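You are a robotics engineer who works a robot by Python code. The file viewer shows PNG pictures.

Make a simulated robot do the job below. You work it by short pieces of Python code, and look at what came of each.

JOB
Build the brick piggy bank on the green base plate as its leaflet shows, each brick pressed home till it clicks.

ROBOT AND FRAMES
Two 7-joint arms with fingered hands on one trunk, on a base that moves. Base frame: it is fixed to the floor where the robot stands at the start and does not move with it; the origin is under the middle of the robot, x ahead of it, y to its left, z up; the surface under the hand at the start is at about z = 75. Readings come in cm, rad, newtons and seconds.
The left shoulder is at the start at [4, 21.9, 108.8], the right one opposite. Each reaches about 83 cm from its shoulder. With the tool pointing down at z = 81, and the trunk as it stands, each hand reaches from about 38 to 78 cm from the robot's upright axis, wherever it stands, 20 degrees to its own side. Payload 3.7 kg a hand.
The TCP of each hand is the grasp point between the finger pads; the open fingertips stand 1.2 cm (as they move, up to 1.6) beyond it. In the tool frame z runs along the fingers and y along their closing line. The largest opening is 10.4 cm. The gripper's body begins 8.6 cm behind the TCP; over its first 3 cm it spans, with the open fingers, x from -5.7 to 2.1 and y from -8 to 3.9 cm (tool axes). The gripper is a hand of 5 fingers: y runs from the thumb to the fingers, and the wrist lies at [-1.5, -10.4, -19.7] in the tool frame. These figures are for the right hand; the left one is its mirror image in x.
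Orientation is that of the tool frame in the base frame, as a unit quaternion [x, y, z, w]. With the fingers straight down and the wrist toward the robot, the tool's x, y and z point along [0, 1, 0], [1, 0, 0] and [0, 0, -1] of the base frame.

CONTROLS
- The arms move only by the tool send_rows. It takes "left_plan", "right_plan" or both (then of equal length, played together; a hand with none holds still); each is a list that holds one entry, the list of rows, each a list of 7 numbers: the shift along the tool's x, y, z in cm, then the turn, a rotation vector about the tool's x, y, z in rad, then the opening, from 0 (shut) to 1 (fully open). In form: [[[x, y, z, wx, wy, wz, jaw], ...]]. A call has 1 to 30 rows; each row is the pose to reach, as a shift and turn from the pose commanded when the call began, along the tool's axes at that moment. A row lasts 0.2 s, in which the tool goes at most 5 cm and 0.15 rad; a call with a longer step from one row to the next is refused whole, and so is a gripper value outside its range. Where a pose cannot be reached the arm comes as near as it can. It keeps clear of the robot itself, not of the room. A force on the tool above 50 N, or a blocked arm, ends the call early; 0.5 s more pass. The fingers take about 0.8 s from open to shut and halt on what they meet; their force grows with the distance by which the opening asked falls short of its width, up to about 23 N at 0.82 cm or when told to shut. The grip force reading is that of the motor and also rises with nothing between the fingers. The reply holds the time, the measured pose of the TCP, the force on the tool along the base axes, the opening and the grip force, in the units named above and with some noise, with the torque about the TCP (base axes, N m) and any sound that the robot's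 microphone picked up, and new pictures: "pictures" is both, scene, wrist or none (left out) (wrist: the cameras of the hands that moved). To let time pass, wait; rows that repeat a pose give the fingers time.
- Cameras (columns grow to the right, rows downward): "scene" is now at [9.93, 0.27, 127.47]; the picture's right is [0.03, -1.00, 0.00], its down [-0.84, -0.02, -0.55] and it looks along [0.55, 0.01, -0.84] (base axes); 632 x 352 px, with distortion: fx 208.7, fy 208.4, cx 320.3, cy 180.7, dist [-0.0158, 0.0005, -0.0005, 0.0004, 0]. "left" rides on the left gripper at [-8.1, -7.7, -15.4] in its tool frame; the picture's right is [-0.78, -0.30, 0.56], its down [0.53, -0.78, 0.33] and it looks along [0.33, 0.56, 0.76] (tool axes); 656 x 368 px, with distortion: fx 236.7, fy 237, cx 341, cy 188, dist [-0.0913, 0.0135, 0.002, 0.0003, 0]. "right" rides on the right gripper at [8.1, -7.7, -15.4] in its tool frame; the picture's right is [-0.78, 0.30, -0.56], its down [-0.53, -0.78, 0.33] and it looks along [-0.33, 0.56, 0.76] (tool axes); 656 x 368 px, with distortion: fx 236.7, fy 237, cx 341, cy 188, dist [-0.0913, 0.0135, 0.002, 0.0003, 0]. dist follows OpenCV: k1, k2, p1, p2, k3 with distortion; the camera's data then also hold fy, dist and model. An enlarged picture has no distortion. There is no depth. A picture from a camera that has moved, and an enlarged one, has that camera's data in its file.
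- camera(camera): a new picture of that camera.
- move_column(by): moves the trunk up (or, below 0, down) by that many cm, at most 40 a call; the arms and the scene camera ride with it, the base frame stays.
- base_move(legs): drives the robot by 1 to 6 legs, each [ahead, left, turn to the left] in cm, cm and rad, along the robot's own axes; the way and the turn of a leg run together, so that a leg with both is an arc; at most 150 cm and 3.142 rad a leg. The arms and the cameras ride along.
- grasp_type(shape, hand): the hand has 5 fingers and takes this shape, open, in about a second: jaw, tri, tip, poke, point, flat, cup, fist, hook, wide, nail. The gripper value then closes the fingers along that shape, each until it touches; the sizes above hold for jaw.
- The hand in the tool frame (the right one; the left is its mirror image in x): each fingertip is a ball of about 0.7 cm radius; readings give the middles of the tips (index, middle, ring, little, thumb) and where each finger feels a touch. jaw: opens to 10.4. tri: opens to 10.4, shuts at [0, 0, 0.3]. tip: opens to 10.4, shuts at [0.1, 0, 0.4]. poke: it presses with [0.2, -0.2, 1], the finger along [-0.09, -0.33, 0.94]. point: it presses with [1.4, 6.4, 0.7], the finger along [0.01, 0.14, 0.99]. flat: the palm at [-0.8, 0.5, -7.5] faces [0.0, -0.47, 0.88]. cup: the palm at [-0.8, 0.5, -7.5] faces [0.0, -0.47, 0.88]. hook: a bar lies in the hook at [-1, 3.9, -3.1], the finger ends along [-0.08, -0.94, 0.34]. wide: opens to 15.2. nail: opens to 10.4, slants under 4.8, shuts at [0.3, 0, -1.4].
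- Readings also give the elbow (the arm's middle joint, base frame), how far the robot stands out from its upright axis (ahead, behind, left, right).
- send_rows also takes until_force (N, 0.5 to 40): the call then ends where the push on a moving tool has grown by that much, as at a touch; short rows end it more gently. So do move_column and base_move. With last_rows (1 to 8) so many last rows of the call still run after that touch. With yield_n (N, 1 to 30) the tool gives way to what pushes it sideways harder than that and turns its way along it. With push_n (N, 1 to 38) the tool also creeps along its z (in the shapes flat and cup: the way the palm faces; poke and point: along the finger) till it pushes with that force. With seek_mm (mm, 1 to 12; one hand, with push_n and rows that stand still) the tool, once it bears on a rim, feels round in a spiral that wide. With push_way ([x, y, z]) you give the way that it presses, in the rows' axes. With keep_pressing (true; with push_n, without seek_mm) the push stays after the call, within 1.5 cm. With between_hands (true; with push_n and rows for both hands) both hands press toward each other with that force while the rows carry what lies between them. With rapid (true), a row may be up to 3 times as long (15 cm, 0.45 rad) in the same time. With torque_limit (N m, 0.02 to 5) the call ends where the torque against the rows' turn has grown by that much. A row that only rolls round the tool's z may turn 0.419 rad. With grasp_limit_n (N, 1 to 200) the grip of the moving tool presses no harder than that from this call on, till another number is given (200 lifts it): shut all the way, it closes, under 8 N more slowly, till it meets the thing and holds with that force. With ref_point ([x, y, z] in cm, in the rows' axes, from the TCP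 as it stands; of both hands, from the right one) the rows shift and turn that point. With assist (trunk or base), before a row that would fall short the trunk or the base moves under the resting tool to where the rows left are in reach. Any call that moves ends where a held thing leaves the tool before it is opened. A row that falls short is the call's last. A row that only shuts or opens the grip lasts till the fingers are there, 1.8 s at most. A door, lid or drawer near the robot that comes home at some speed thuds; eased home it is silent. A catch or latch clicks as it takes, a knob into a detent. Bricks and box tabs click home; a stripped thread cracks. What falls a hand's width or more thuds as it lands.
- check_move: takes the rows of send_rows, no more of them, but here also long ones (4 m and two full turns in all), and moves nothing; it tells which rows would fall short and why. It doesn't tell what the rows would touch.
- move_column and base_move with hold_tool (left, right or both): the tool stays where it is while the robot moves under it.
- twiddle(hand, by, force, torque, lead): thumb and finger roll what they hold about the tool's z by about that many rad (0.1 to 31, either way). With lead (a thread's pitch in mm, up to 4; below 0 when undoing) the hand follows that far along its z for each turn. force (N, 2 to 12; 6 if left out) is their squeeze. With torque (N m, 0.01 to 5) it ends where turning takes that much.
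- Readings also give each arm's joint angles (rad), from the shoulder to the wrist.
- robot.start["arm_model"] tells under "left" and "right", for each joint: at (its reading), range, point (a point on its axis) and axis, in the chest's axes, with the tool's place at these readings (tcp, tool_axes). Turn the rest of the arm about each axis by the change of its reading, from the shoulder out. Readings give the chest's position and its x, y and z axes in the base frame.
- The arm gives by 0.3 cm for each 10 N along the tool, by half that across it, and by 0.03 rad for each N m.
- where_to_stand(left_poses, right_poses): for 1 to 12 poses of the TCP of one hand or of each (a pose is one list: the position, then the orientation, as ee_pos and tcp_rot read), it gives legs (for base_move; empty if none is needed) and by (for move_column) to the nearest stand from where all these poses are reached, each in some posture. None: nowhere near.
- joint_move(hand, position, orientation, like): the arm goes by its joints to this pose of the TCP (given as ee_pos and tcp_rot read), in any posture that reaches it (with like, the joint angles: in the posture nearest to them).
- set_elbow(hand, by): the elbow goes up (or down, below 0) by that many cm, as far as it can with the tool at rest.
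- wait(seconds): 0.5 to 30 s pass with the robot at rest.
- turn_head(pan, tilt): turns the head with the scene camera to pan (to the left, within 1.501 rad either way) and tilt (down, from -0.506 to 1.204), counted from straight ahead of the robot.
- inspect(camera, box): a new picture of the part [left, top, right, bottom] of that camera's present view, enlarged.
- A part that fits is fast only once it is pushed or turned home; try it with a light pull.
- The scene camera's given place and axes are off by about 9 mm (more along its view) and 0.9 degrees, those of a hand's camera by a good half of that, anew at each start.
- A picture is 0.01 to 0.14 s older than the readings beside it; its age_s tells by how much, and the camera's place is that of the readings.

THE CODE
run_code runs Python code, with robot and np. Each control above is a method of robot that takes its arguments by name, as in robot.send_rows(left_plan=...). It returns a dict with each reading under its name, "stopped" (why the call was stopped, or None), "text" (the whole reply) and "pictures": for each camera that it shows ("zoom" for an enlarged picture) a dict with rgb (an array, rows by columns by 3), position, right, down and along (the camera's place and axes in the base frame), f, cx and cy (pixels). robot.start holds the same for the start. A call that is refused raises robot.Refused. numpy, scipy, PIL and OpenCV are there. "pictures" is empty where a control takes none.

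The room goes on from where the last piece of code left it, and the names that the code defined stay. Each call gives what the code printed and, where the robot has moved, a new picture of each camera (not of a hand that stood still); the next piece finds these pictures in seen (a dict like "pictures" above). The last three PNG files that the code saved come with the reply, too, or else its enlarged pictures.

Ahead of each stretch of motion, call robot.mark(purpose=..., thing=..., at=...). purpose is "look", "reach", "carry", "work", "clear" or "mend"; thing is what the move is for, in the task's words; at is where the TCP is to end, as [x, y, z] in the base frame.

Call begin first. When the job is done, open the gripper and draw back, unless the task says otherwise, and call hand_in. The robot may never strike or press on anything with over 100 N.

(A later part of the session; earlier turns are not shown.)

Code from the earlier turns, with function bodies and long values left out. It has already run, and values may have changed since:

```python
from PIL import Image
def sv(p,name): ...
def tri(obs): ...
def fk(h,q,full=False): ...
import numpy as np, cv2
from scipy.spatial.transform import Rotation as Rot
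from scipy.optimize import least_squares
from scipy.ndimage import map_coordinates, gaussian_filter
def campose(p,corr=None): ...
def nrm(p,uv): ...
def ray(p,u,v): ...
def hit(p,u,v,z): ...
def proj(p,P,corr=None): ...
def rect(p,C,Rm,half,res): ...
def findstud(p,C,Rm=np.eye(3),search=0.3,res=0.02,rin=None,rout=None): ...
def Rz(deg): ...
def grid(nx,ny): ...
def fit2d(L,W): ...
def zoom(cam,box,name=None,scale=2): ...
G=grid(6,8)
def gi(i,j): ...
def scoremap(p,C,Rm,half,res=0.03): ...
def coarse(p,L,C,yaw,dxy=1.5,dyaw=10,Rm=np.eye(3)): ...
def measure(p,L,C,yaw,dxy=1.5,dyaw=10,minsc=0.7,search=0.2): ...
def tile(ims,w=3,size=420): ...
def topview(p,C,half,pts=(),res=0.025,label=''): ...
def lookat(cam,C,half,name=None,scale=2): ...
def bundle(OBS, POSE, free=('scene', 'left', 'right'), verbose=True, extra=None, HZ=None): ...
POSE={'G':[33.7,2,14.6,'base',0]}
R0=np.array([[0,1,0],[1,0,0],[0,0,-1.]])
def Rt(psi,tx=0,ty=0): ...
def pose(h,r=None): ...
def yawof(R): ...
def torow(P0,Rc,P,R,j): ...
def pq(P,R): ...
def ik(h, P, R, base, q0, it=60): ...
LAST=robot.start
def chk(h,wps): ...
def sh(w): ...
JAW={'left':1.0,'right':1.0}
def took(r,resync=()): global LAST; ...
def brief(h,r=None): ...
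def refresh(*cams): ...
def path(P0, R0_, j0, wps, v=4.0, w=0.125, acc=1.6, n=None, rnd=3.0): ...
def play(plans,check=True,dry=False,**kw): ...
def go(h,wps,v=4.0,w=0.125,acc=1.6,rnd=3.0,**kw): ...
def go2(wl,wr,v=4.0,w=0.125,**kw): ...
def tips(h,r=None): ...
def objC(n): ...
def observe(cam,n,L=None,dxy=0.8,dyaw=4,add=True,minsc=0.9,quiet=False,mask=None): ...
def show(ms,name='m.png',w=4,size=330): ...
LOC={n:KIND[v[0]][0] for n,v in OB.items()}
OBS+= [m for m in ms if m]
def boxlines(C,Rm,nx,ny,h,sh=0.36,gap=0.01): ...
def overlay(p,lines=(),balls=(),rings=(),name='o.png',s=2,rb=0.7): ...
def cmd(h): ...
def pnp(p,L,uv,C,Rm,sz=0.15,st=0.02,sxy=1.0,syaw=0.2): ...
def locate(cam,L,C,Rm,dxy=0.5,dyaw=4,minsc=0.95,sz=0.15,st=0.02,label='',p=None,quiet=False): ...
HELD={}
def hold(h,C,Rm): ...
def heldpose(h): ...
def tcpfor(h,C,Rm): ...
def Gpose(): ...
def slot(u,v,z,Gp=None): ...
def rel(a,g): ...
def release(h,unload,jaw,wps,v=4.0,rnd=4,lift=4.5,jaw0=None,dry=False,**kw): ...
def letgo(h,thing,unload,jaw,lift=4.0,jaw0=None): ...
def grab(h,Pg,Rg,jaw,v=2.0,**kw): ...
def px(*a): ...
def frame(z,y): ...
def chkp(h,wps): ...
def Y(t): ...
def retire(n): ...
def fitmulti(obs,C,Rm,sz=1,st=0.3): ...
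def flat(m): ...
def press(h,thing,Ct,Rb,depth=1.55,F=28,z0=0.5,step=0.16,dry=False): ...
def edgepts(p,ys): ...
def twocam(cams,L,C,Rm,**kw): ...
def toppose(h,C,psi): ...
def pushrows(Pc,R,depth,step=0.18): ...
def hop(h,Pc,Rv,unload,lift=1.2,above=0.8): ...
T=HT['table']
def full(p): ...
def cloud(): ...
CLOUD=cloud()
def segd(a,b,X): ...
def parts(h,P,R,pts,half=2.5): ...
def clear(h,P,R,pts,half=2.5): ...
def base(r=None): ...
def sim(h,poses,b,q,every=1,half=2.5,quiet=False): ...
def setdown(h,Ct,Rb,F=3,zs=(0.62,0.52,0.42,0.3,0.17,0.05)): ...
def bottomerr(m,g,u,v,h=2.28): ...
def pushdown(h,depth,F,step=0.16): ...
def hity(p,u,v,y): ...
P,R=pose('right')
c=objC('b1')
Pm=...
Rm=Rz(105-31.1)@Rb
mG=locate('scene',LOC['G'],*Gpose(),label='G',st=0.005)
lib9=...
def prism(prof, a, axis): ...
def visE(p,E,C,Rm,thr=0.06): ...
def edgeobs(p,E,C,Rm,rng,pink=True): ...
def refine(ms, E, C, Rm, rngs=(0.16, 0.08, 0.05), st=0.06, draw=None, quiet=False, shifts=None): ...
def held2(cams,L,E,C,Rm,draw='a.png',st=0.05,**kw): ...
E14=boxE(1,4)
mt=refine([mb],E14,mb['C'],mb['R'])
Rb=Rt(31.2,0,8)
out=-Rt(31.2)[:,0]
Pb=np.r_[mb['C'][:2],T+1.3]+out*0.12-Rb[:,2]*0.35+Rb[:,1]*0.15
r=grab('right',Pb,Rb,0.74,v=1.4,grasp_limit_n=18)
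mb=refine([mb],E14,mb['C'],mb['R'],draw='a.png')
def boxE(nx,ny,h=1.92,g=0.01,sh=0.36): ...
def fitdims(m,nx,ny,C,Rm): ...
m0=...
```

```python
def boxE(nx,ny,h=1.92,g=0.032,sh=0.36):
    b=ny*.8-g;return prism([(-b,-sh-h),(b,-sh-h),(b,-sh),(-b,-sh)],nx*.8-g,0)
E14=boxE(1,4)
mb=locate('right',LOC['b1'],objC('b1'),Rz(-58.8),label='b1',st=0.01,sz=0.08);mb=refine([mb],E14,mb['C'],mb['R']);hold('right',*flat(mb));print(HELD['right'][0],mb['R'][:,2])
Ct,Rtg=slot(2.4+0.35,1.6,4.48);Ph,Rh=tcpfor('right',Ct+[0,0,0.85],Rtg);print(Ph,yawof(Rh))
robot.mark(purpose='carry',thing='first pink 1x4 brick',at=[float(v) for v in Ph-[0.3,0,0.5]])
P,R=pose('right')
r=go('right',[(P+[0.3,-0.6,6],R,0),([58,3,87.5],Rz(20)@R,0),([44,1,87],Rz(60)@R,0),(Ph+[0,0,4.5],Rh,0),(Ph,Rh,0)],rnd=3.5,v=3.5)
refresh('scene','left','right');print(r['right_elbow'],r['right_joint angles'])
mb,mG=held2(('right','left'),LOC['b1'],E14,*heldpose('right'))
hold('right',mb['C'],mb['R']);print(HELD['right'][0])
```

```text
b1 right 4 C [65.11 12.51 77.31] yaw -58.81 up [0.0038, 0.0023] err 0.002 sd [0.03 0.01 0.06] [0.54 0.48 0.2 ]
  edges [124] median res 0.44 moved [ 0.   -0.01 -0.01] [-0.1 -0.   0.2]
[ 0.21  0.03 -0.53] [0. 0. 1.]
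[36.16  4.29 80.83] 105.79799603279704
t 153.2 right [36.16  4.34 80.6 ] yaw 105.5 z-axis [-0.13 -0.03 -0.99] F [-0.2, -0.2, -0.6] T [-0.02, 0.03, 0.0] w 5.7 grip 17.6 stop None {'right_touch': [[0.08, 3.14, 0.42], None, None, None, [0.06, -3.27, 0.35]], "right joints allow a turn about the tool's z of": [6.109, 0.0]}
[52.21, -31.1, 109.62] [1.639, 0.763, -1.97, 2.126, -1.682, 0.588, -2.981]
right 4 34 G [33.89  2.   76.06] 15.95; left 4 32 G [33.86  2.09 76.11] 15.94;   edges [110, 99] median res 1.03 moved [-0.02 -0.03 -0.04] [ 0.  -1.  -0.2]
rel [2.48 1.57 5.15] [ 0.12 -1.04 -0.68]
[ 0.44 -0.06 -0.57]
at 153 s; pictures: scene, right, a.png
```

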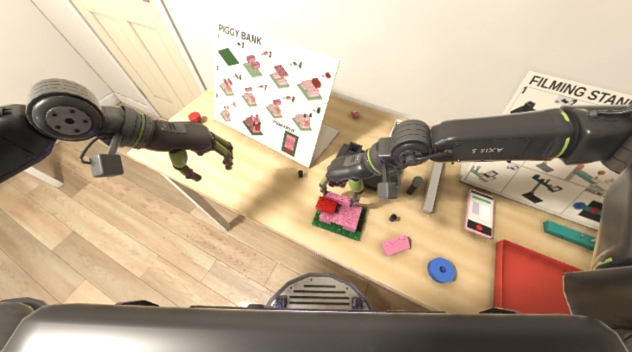

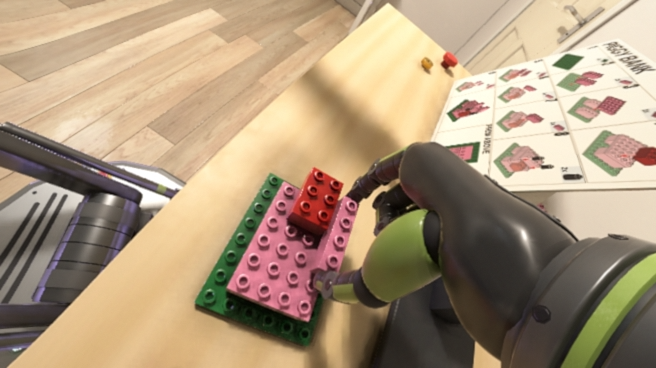

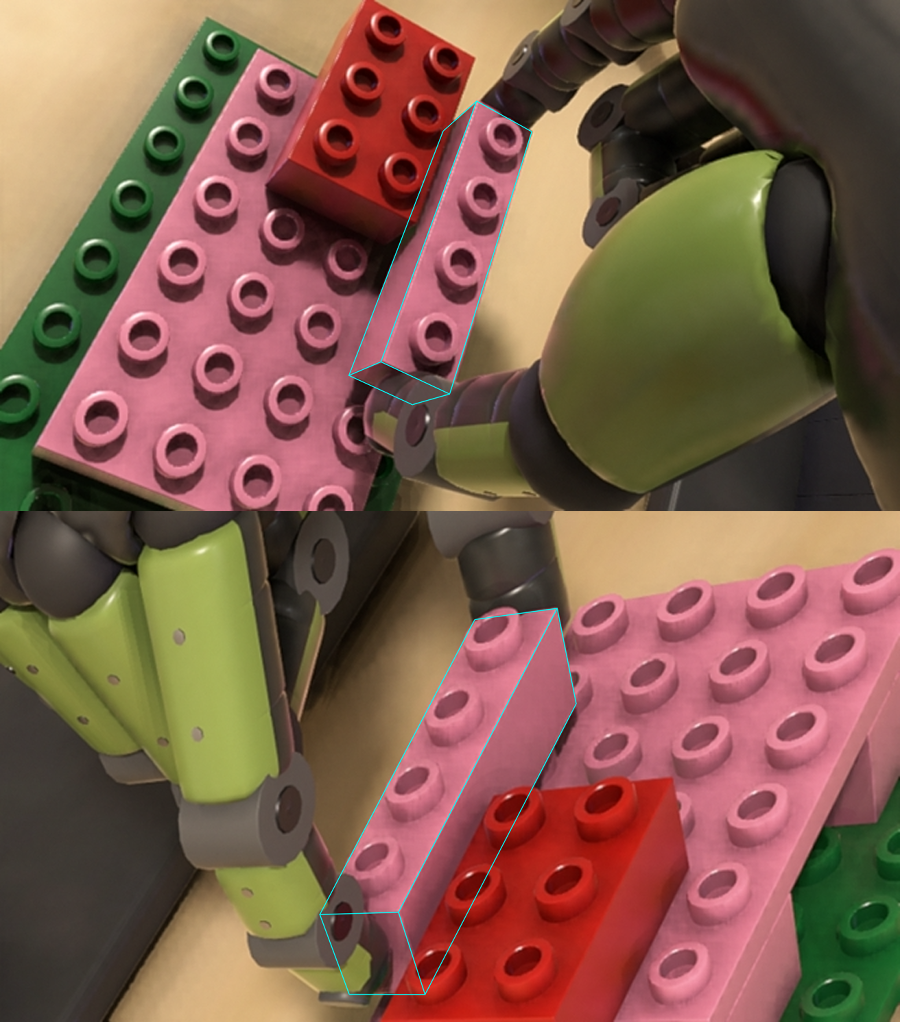

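```python
Ct,Rtg=slot(2.42,1.6,4.48,flat(mG))
r=setdown('right',Ct,Rtg,zs=(0.6,0.5,0.4,0.28,0.16,0.04))
refresh('left','right');print(r['right_joint angles'])
mb,mG=held2(('right','left'),LOC['b1'],E14,*heldpose('right'));hold('right',mb['C'],mb['R']);e=bottomerr(mb,mG,2.4,1.6)
```

```text
t 155.2 right [36.07  4.35 80.31] yaw 105.9 z-axis [-0.14 -0.04 -0.99] F [1.2, -0.7, 2.6] T [0.05, 0.0, 0.0] w 5.71 grip 18.2 stop stopped in row 6 (right hand): the force on the tool changed by as much as was asked; the commanded pose now lies on the row's line, as far along as the tool got {'right_touch': [[0.1, 3.03, 0.44], None, None, None, [0.17, -3.23, 0.3]], "right joints allow a turn about the tool's z of": [0.0, 0.0], 'stopped in row 6 (right hand)': "the force on the tool changed by as much as was asked; the commanded pose now lies on the row's line, as far along as the tool got"}
[1.777, 0.7, -2.145, 2.108, -1.593, 0.457, -3.0]
right 4 34 G [33.89  2.02 76.01] 16.14; left 4 32 G [33.75  2.07 76.11] 16.24;   edges [113, 89] median res 0.97 moved [-0.01 -0.01 -0.07] [-0.5  1.7 -0. ]
rel [2.57 1.61 4.81] [-0.24  1.4  -0.64]
  bottom error [ 0.12 -0.  ]
at 155 s; pictures: scene, right, a.png
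```

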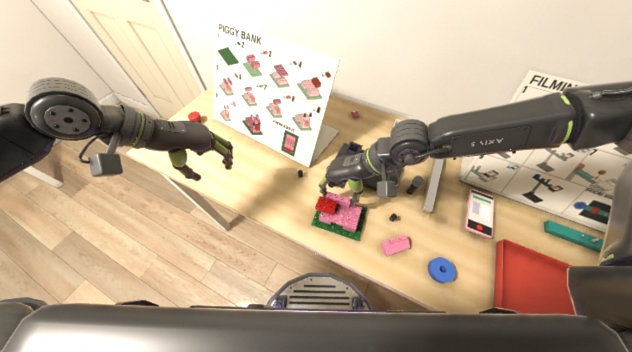

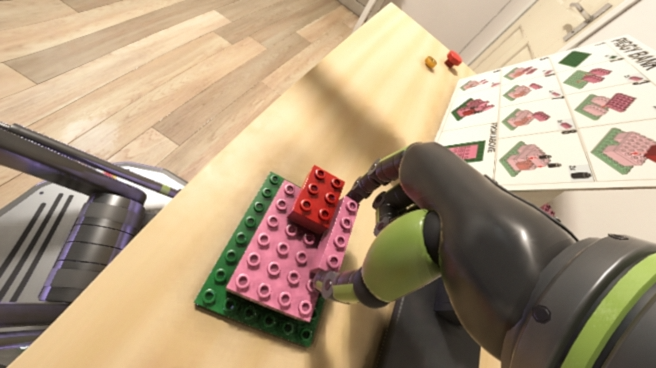

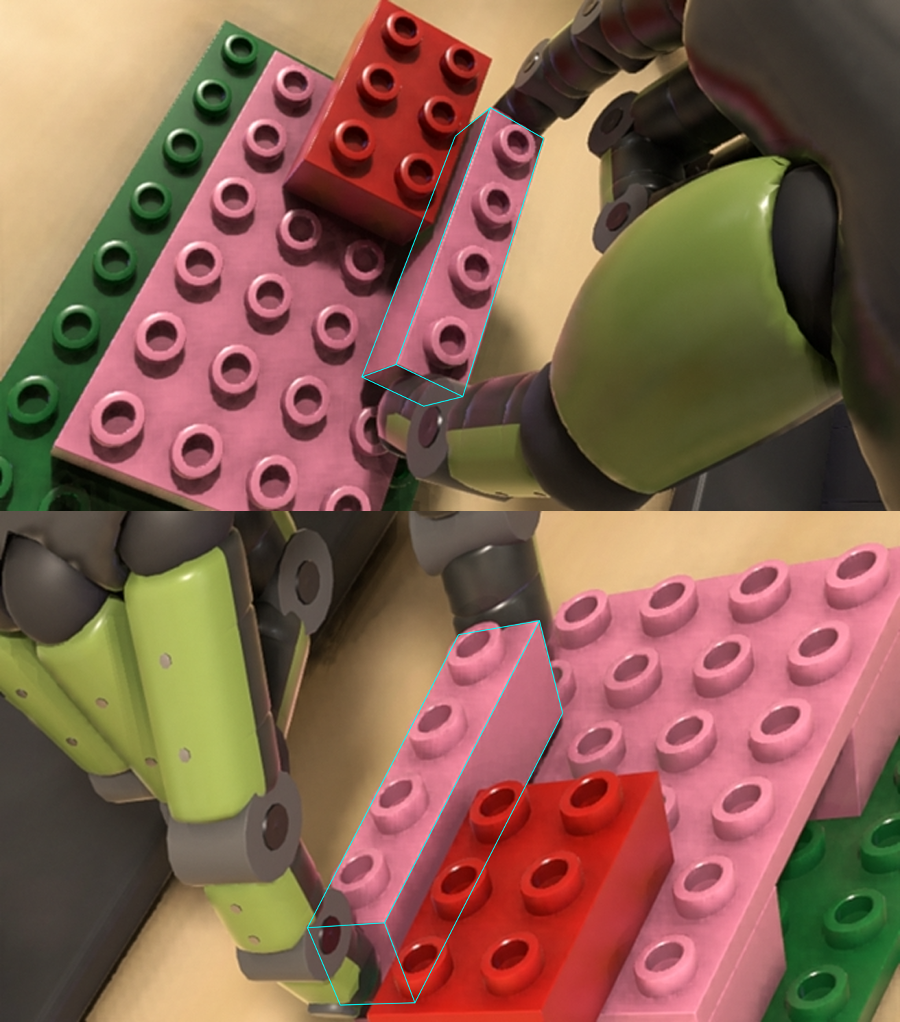

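```python
Ct,Rtg=slot(2.39,1.6,4.48,flat(mG))
robot.mark(purpose='work',thing='line up the first pink 1x4 brick on its studs',at=[float(v) for v in tcpfor('right',Ct,Rtg)[0]])
P,R=pose('right');Pe,Re=tcpfor('right',Ct,Rtg);print(Pe-P,np.degrees(Rot.from_matrix(Re@R.T).as_rotvec()))
r=play({'right':[(P+[0,0,0.3],R,0)]+[(Pe+[0,0,z],Re,0) for z in(0.62,0.58)]})
refresh('left','right');print(r['right_joint angles'])
mb,mG=held2(('right','left'),LOC['b1'],E14,*heldpose('right'));hold('right',mb['C'],mb['R']);e=bottomerr(mb,mG,2.4,1.6)
m1,g1=held2(('right',),LOC['b1'],E14,mb['C'],mb['R']);e=bottomerr(m1,g1,2.4,1.6)
```

```text
[-0.15 -0.04 -0.33] [ 0.47 -1.15  0.64]
t 155.9 right [35.89  4.17 80.54] yaw 106.5 z-axis [-0.12 -0.04 -0.99] F [0.9, -1.0, -0.8] T [-0.02, 0.02, 0.0] w 5.71 grip 18.3 stop None {'right_touch': [[0.12, 3.13, 0.41], None, None, None, [0.19, -3.36, 0.34]], "right joints allow a turn about the tool's z of": [0.0, 0.0]}
[1.794, 0.695, -2.161, 2.126, -1.628, 0.447, -2.971]
right 4 33 G [33.87  2.   76.01] 16.32; left 4 32 G [33.71  2.05 76.11] 16.30;   edges [110, 96] median res 1.08 moved [-0.02 -0.02 -0.04] [ 0.4 -1.4 -0. ]
rel [2.36 1.57 5.02] [ 0.05 -0.91 -0.22]
  bottom error [-0.   -0.03]
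right 4 33 G [33.87  2.   76.01] 16.32;   edges [113] median res 0.53 moved [-0.04 -0.07  0.11] [-0.6 -0.1 -0. ]
rel [2.33 1.53 5.16] [-0.57 -0.81 -0.19]
  bottom error [-0.04 -0.09]
at 156 s; pictures: scene, a.png
```

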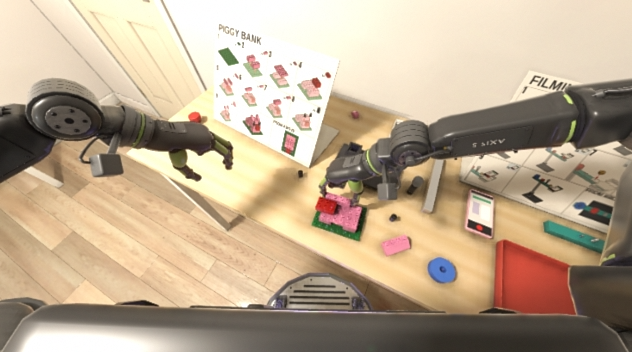

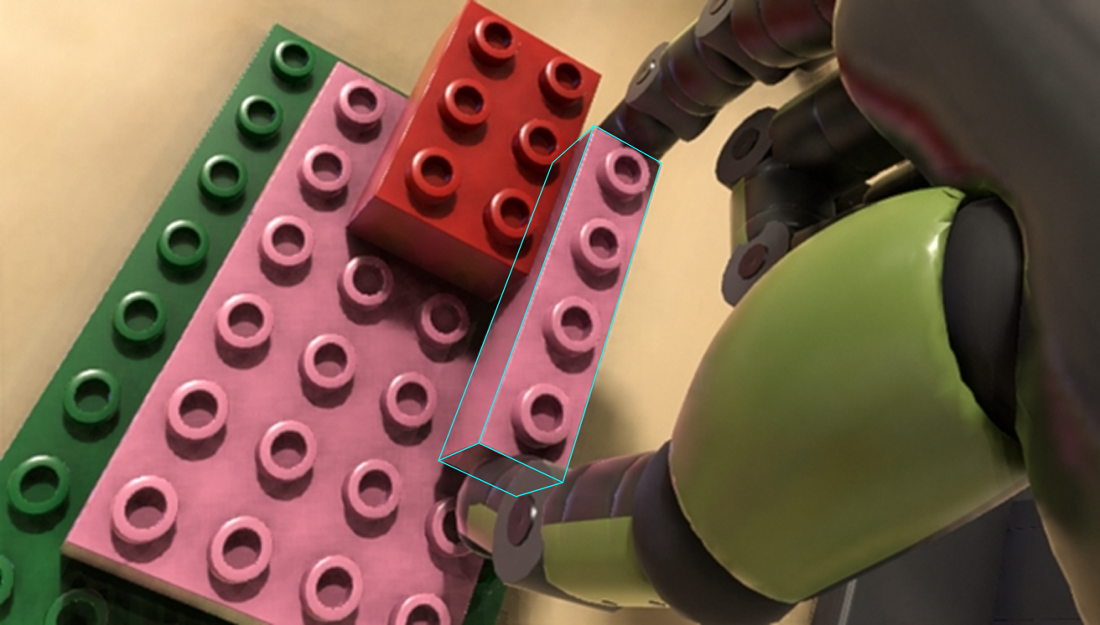

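```python
P,R=pose('right');d=flat(mG)[1]@np.array([0,0.04,0])
robot.mark(purpose='work',thing='press the first pink 1x4 brick home',at=[float(v) for v in P-[0,0,.55]])
r=play({'right':[(P+d-[0,0,z],R,0) for z in(0.1,0.22,0.34,0.46,0.58)]},until_force=3)
refresh('left','right');mb,mG=held2(('right','left'),LOC['b1'],E14,*heldpose('right'));hold('right',mb['C'],mb['R']);e=bottomerr(mb,mG,2.4,1.6)
if np.abs(e).max()<0.065:
    r=pushdown('right',1.35,21)
    refresh('left','right');mb,mG=held2(('right','left'),LOC['b1'],E14,Ct,Rtg)
```

```text
t 157.4 right [35.9   4.46 80.17] yaw 106.5 z-axis [-0.13 -0.04 -0.99] F [-0.5, -0.4, 0.5] T [0.01, 0.0, 0.02] w 5.71 grip 17.7 stop stopped in row 5 (right hand): the force on the tool changed by as much as was asked; the commanded pose now lies on the row's line, as far along as the tool got {'right_touch': [[0.08, 3.14, 0.36], None, None, None, [0.08, -3.31, 0.25]], "right joints allow a turn about the tool's z of": [0.0, 0.0], 'stopped in row 5 (right hand)': "the force on the tool changed by as much as was asked; the commanded pose now lies on the row's line, as far along as the tool got"}
right 4 33 G [33.84  1.92 76.07] 16.21; left 4 32 G [33.65  2.06 76.1 ] 16.27;   edges [110, 92] median res 1.12 moved [-0.02 -0.02 -0.04] [-0.3  0.4 -0. ]
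rel [2.42 1.58 4.74] [ 0.02 -0.33 -0.13]
  bottom error [ 0.03 -0.02]
t 159.2 right [35.87  4.5  79.7 ] yaw 106.5 z-axis [-0.12 -0.03 -0.99] F [1.0, -2.2, 19.5] T [-0.35, -0.08, 0.06] w 5.65 grip 18.0 stop None {'right_touch': [[0.11, 3.03, 0.34], None, None, None, [0.14, -3.57, 0.5]], "right joints allow a turn about the tool's z of": [0.0, 0.0]}
right 4 34 G [33.78  1.87 75.99] 16.25; left 4 32 G [33.67  1.96 76.12] 16.22;   edges [114, 89] median res 1.07 moved [-0.02 -0.02 -0.07] [-0.4  0.5 -0.3]
rel [2.45 1.59 4.43] [-0.31  0.63 -0.43]
at 159 s; pictures: scene, right, a.png
```

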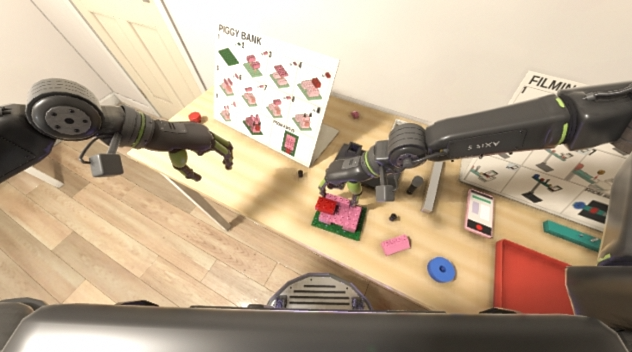

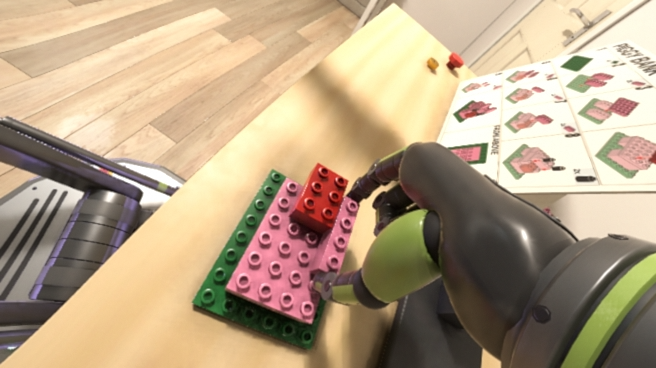

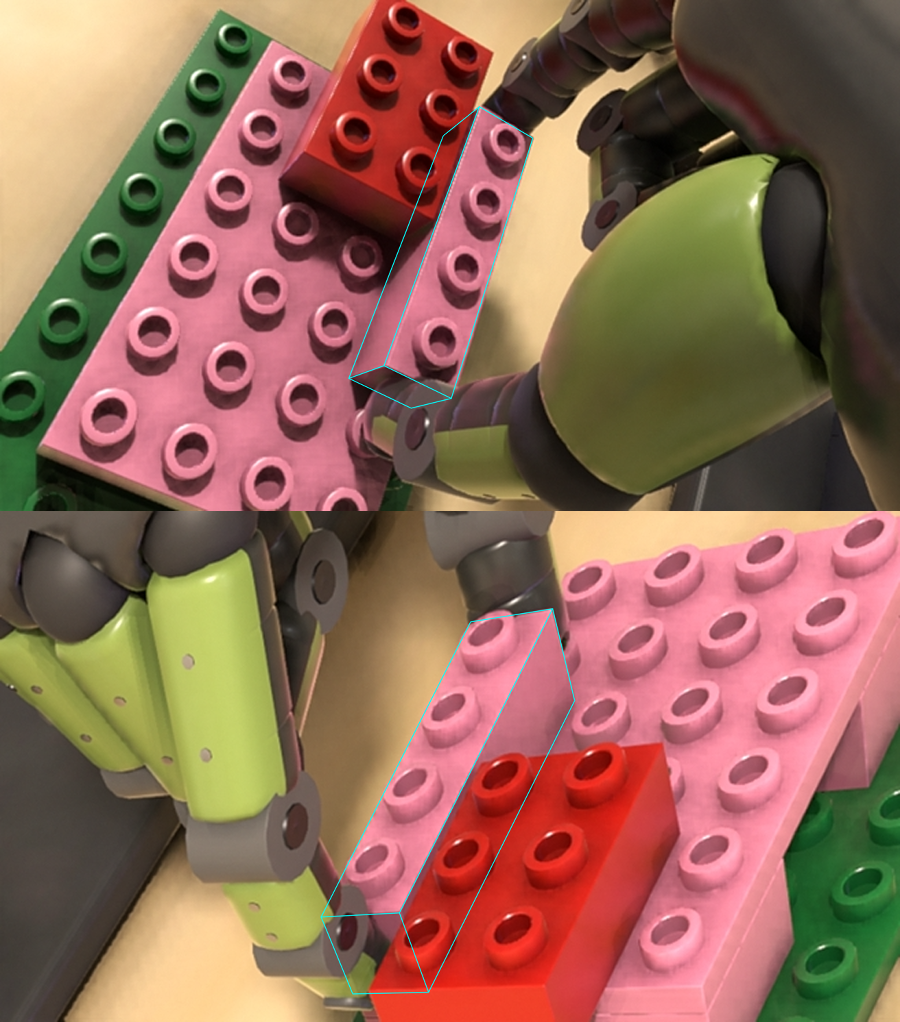

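```python
C,R=flat(mG)
lookat('right',C+R@[1.6,0,2.6],1.6,'a.png');lookat('left',C+R@[2,2,3],2.5,'b.png');refresh('scene');lookat('scene',C+R@[2,1,3],3,'c.png')
for cam in('right','left'):
    g=locate(cam,LOC['G'],C,R,st=0.004,quiet=True);m=locate(cam,LOC['b1'],Ct,Rtg,st=0.01,sz=0.03,quiet=True);print(cam,[(g['R'].T@(hit(m['p'],*q,(g['C']+g['R']@[2.4,1.6,4.48])[2])-g['C'])).round(3).tolist()[:2] for q in m['uv']])
```

```text
right [[2.48, -0.797], [2.482, 0.8], [2.484, 2.403], [2.491, 4.005]]
left [[2.446, -0.796], [2.457, 0.794], [2.46, 2.382], [2.465, 3.981]]
at 159 s; pictures: a.png, b.png, c.png
```

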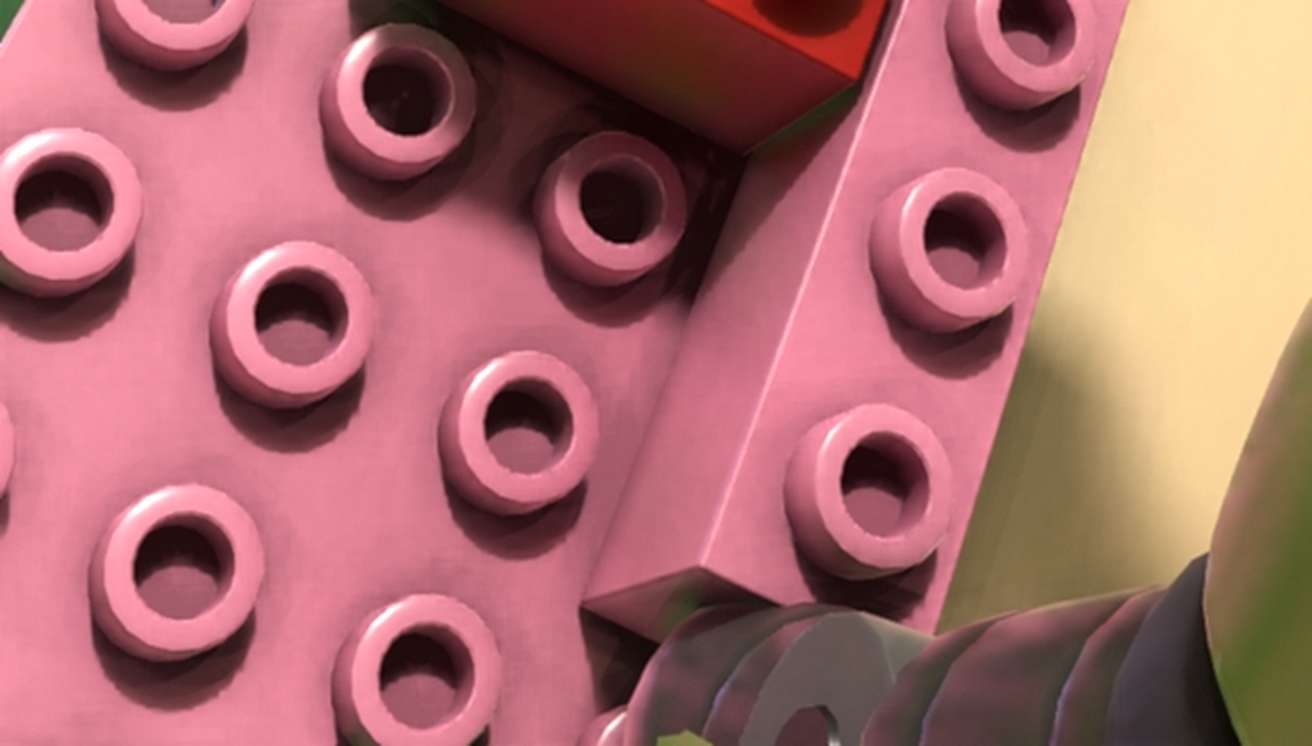

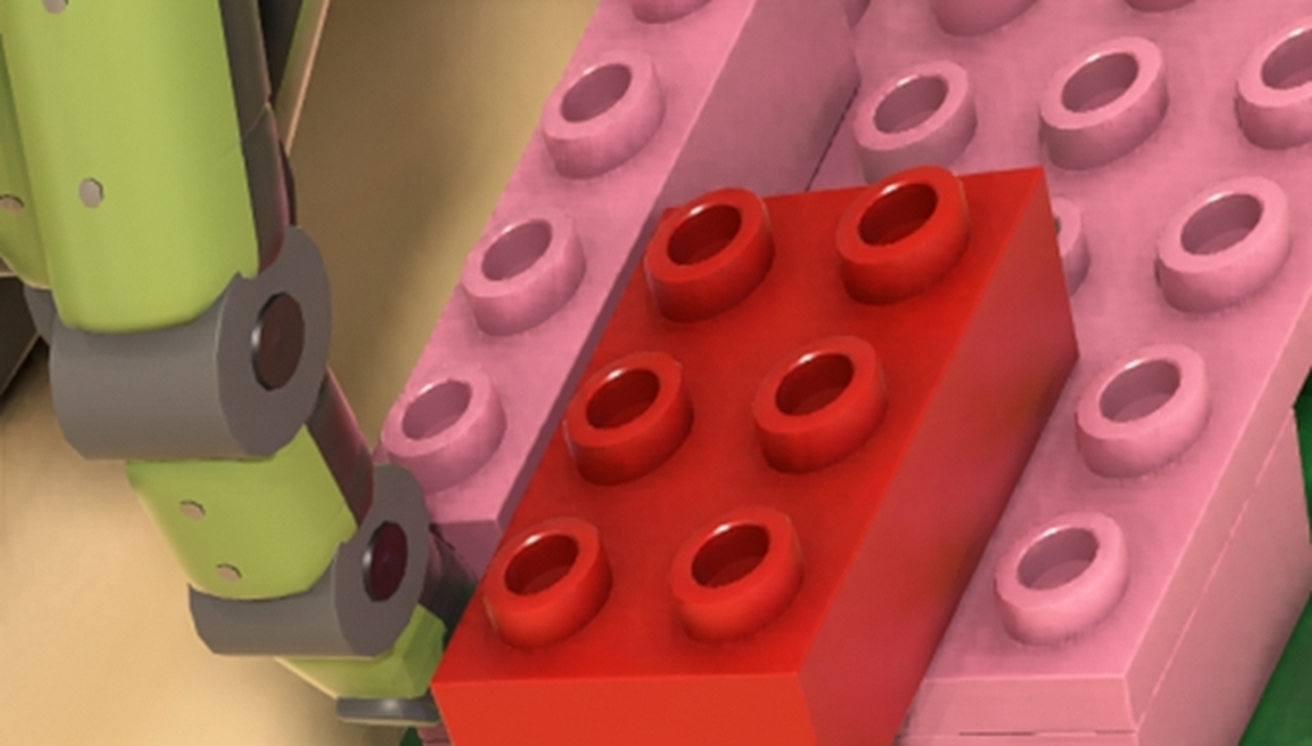

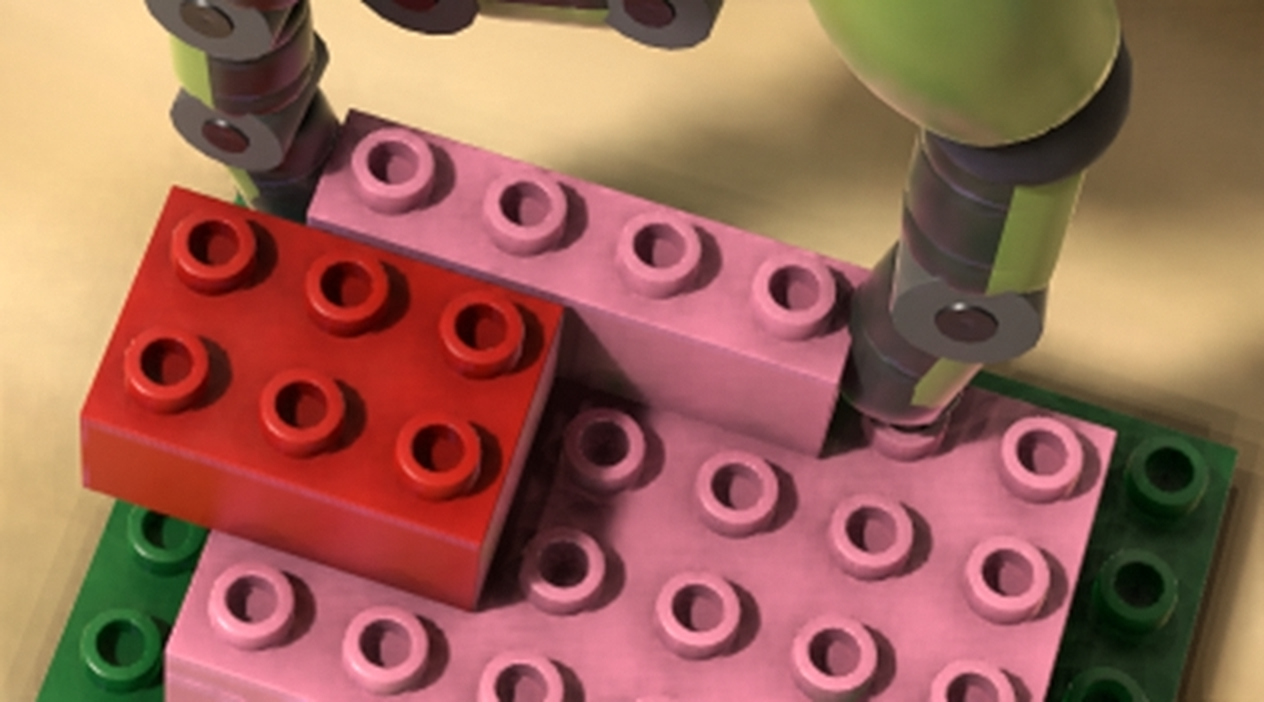

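```python
P,R=pose('right');u=np.array([0,0,0.8]);Gp=flat(mG)
Pc,Rv=toppose('right',slot(2.25,1.6,4.5,Gp)[0],100)
robot.mark(purpose='work',thing='press the first pink 1x4 brick home from the top',at=[float(v) for v in Pc])
Pt=Pc+[0,0,0.9]+u
r=play({'right':[(P+u,R,0),(P+u,R,0.71),(P+u+[0,0,1.2],R,0.71),((P+u+[0,0,2.2]+Pt)/2,Rt(103,0,4),0.71),(Pt,Rv,0.71),(Pt,Rv,0.0)]})
refresh('left','right','scene');print(r['right_fingertips'])
mG=locate('right',LOC['G'],*Gp,st=0.004,label='G');Gp=flat(mG)
print('tips on model',(tips('right')[[0,4]]-Gp[0])@Gp[1])
lookat('scene',Gp[0]+Gp[1]@[2,1,4],3,'c.png')
```

```text
t 164.3 right [35.54  3.85 82.32] yaw 100.3 z-axis [-0.01 -0.   -1.  ] F [0.3, -0.1, -0.1] T [-0.01, 0.01, 0.05] w 0.0 grip 17.1 stop None {"right joints allow a turn about the tool's z of": [5.934, -0.175]}
[[0.26, 0.38, 0.43], [-0.93, -0.41, -4.71], [-2.54, -0.76, -5.6], [-3.64, -0.8, -6.26], [-0.02, -0.67, 0.29]]
G right 35 C [33.76  1.88 76.12] yaw 16.30 up [0.0018, -0.0001] err 0.008 sd [0.   0.   0.01] [0.06 0.05 0.03]
tips on model [[2.04 1.8  5.77]
 [2.21 0.72 5.91]]
at 164 s; pictures: scene, right, c.png
```

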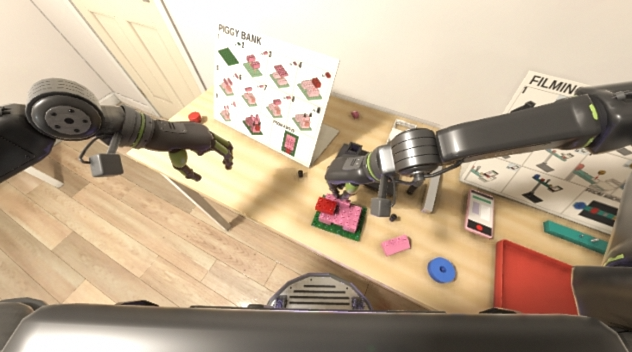

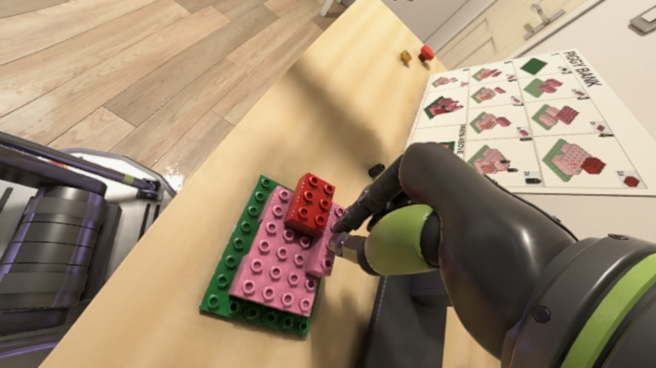

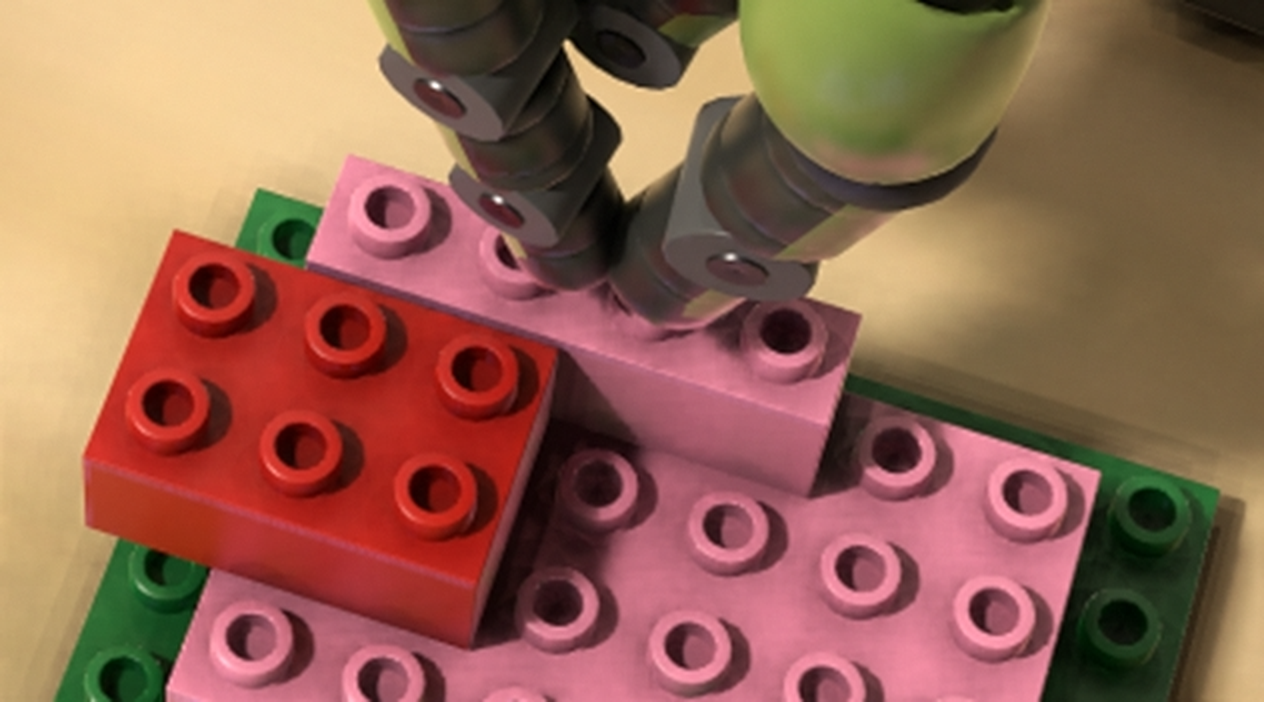

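```python
P,R=pose('right');Pc=P+Gp[1]@np.array([0.17,0.25,-0.57])
r=play({'right':[(Pc-[0,0,z],R,0) for z in(-0.25,0.05,0.35,0.6,0.8,0.95,1.1,1.25)]},until_force=19)
refresh('left','right','scene')
C,R=Gp
for cam in('right','left','scene'):
    g=locate(cam,LOC['G'],C,R,st=0.004,quiet=True);m=locate(cam,LOC['b1'],Ct,Rtg,st=0.01,sz=0.03,quiet=True)
    if m: print(cam,[(g['R'].T@(hit(m['p'],*q,(g['C']+g['R']@[2.4,1.6,4.48])[2])-g['C'])).round(3).tolist()[:2] for q in m['uv']])
lookat('left',C+R@[2,2,3],2.5,'b.png')
```

```text
t 166.3 right [35.45  4.33 81.71] yaw 100.4 z-axis [-0. -0. -1.] F [0.7, 0.0, 2.9] T [-0.03, -0.05, -0.02] w 0.0 grip 18.1 stop stopped in row 8 (right hand): the force on the tool changed by as much as was asked; the commanded pose now lies on the row's line, as far along as the tool got {"right joints allow a turn about the tool's z of": [5.934, -0.175], 'heard': 'click', 'stopped in row 8 (right hand)': "the force on the tool changed by as much as was asked; the commanded pose now lies on the row's line, as far along as the tool got"}
right [[2.419, -0.809]]
left [[2.378, -0.782], [2.386, 4.013]]
scene [[2.376, -0.821], [2.38, 3.982]]
at 166 s; pictures: scene, right, b.png
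```

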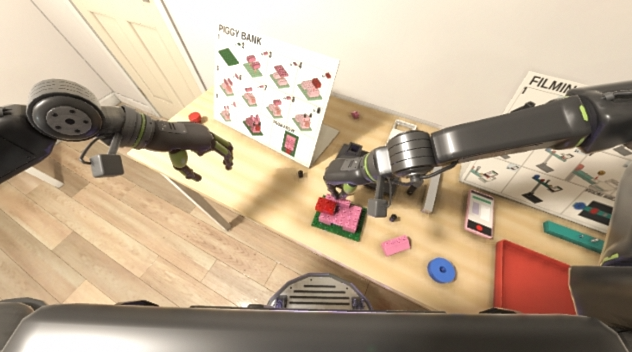

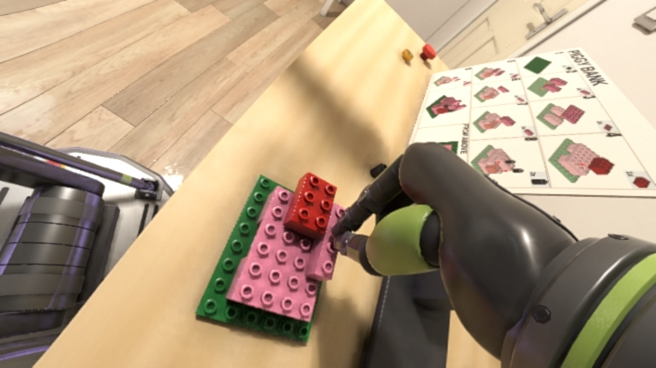

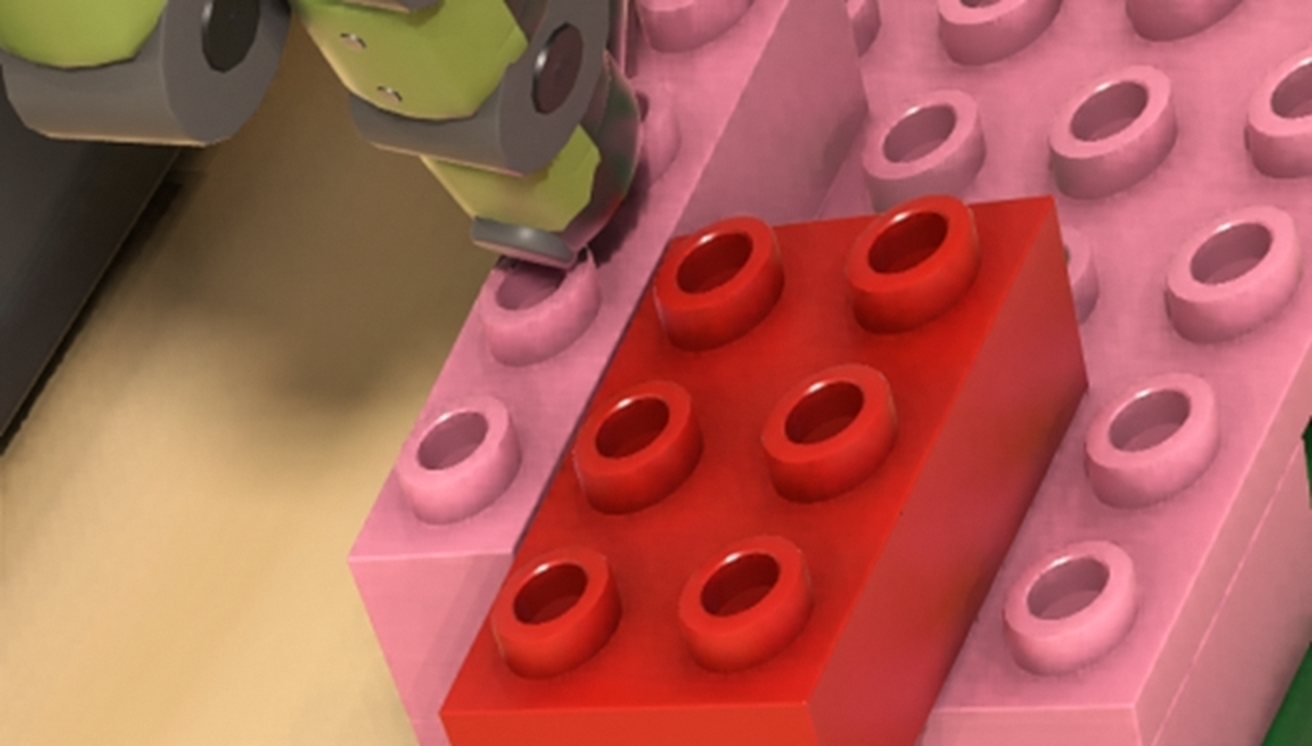

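```python
retire('G');POSE['G'][:3]=[33.74,1.97,16.3]
pa=zoom('left',[456,100,656,330],'a.png');pb=zoom('right',[0,100,220,368],'b.png')
b=base();print(b,LAST['robot x, y, heading'],LAST['stands out'])
def torel(X): return Rz(-b[2])@(np.array(X)-[b[0],b[1],0])
```

```text
(4.74, -11.89, np.float64(34.715083757626914), 108.7) [4.64, -12.15, 0.603] [42.6, 38.7, 60.2, 48.4]
at 166 s; pictures: a.png, b.png
```

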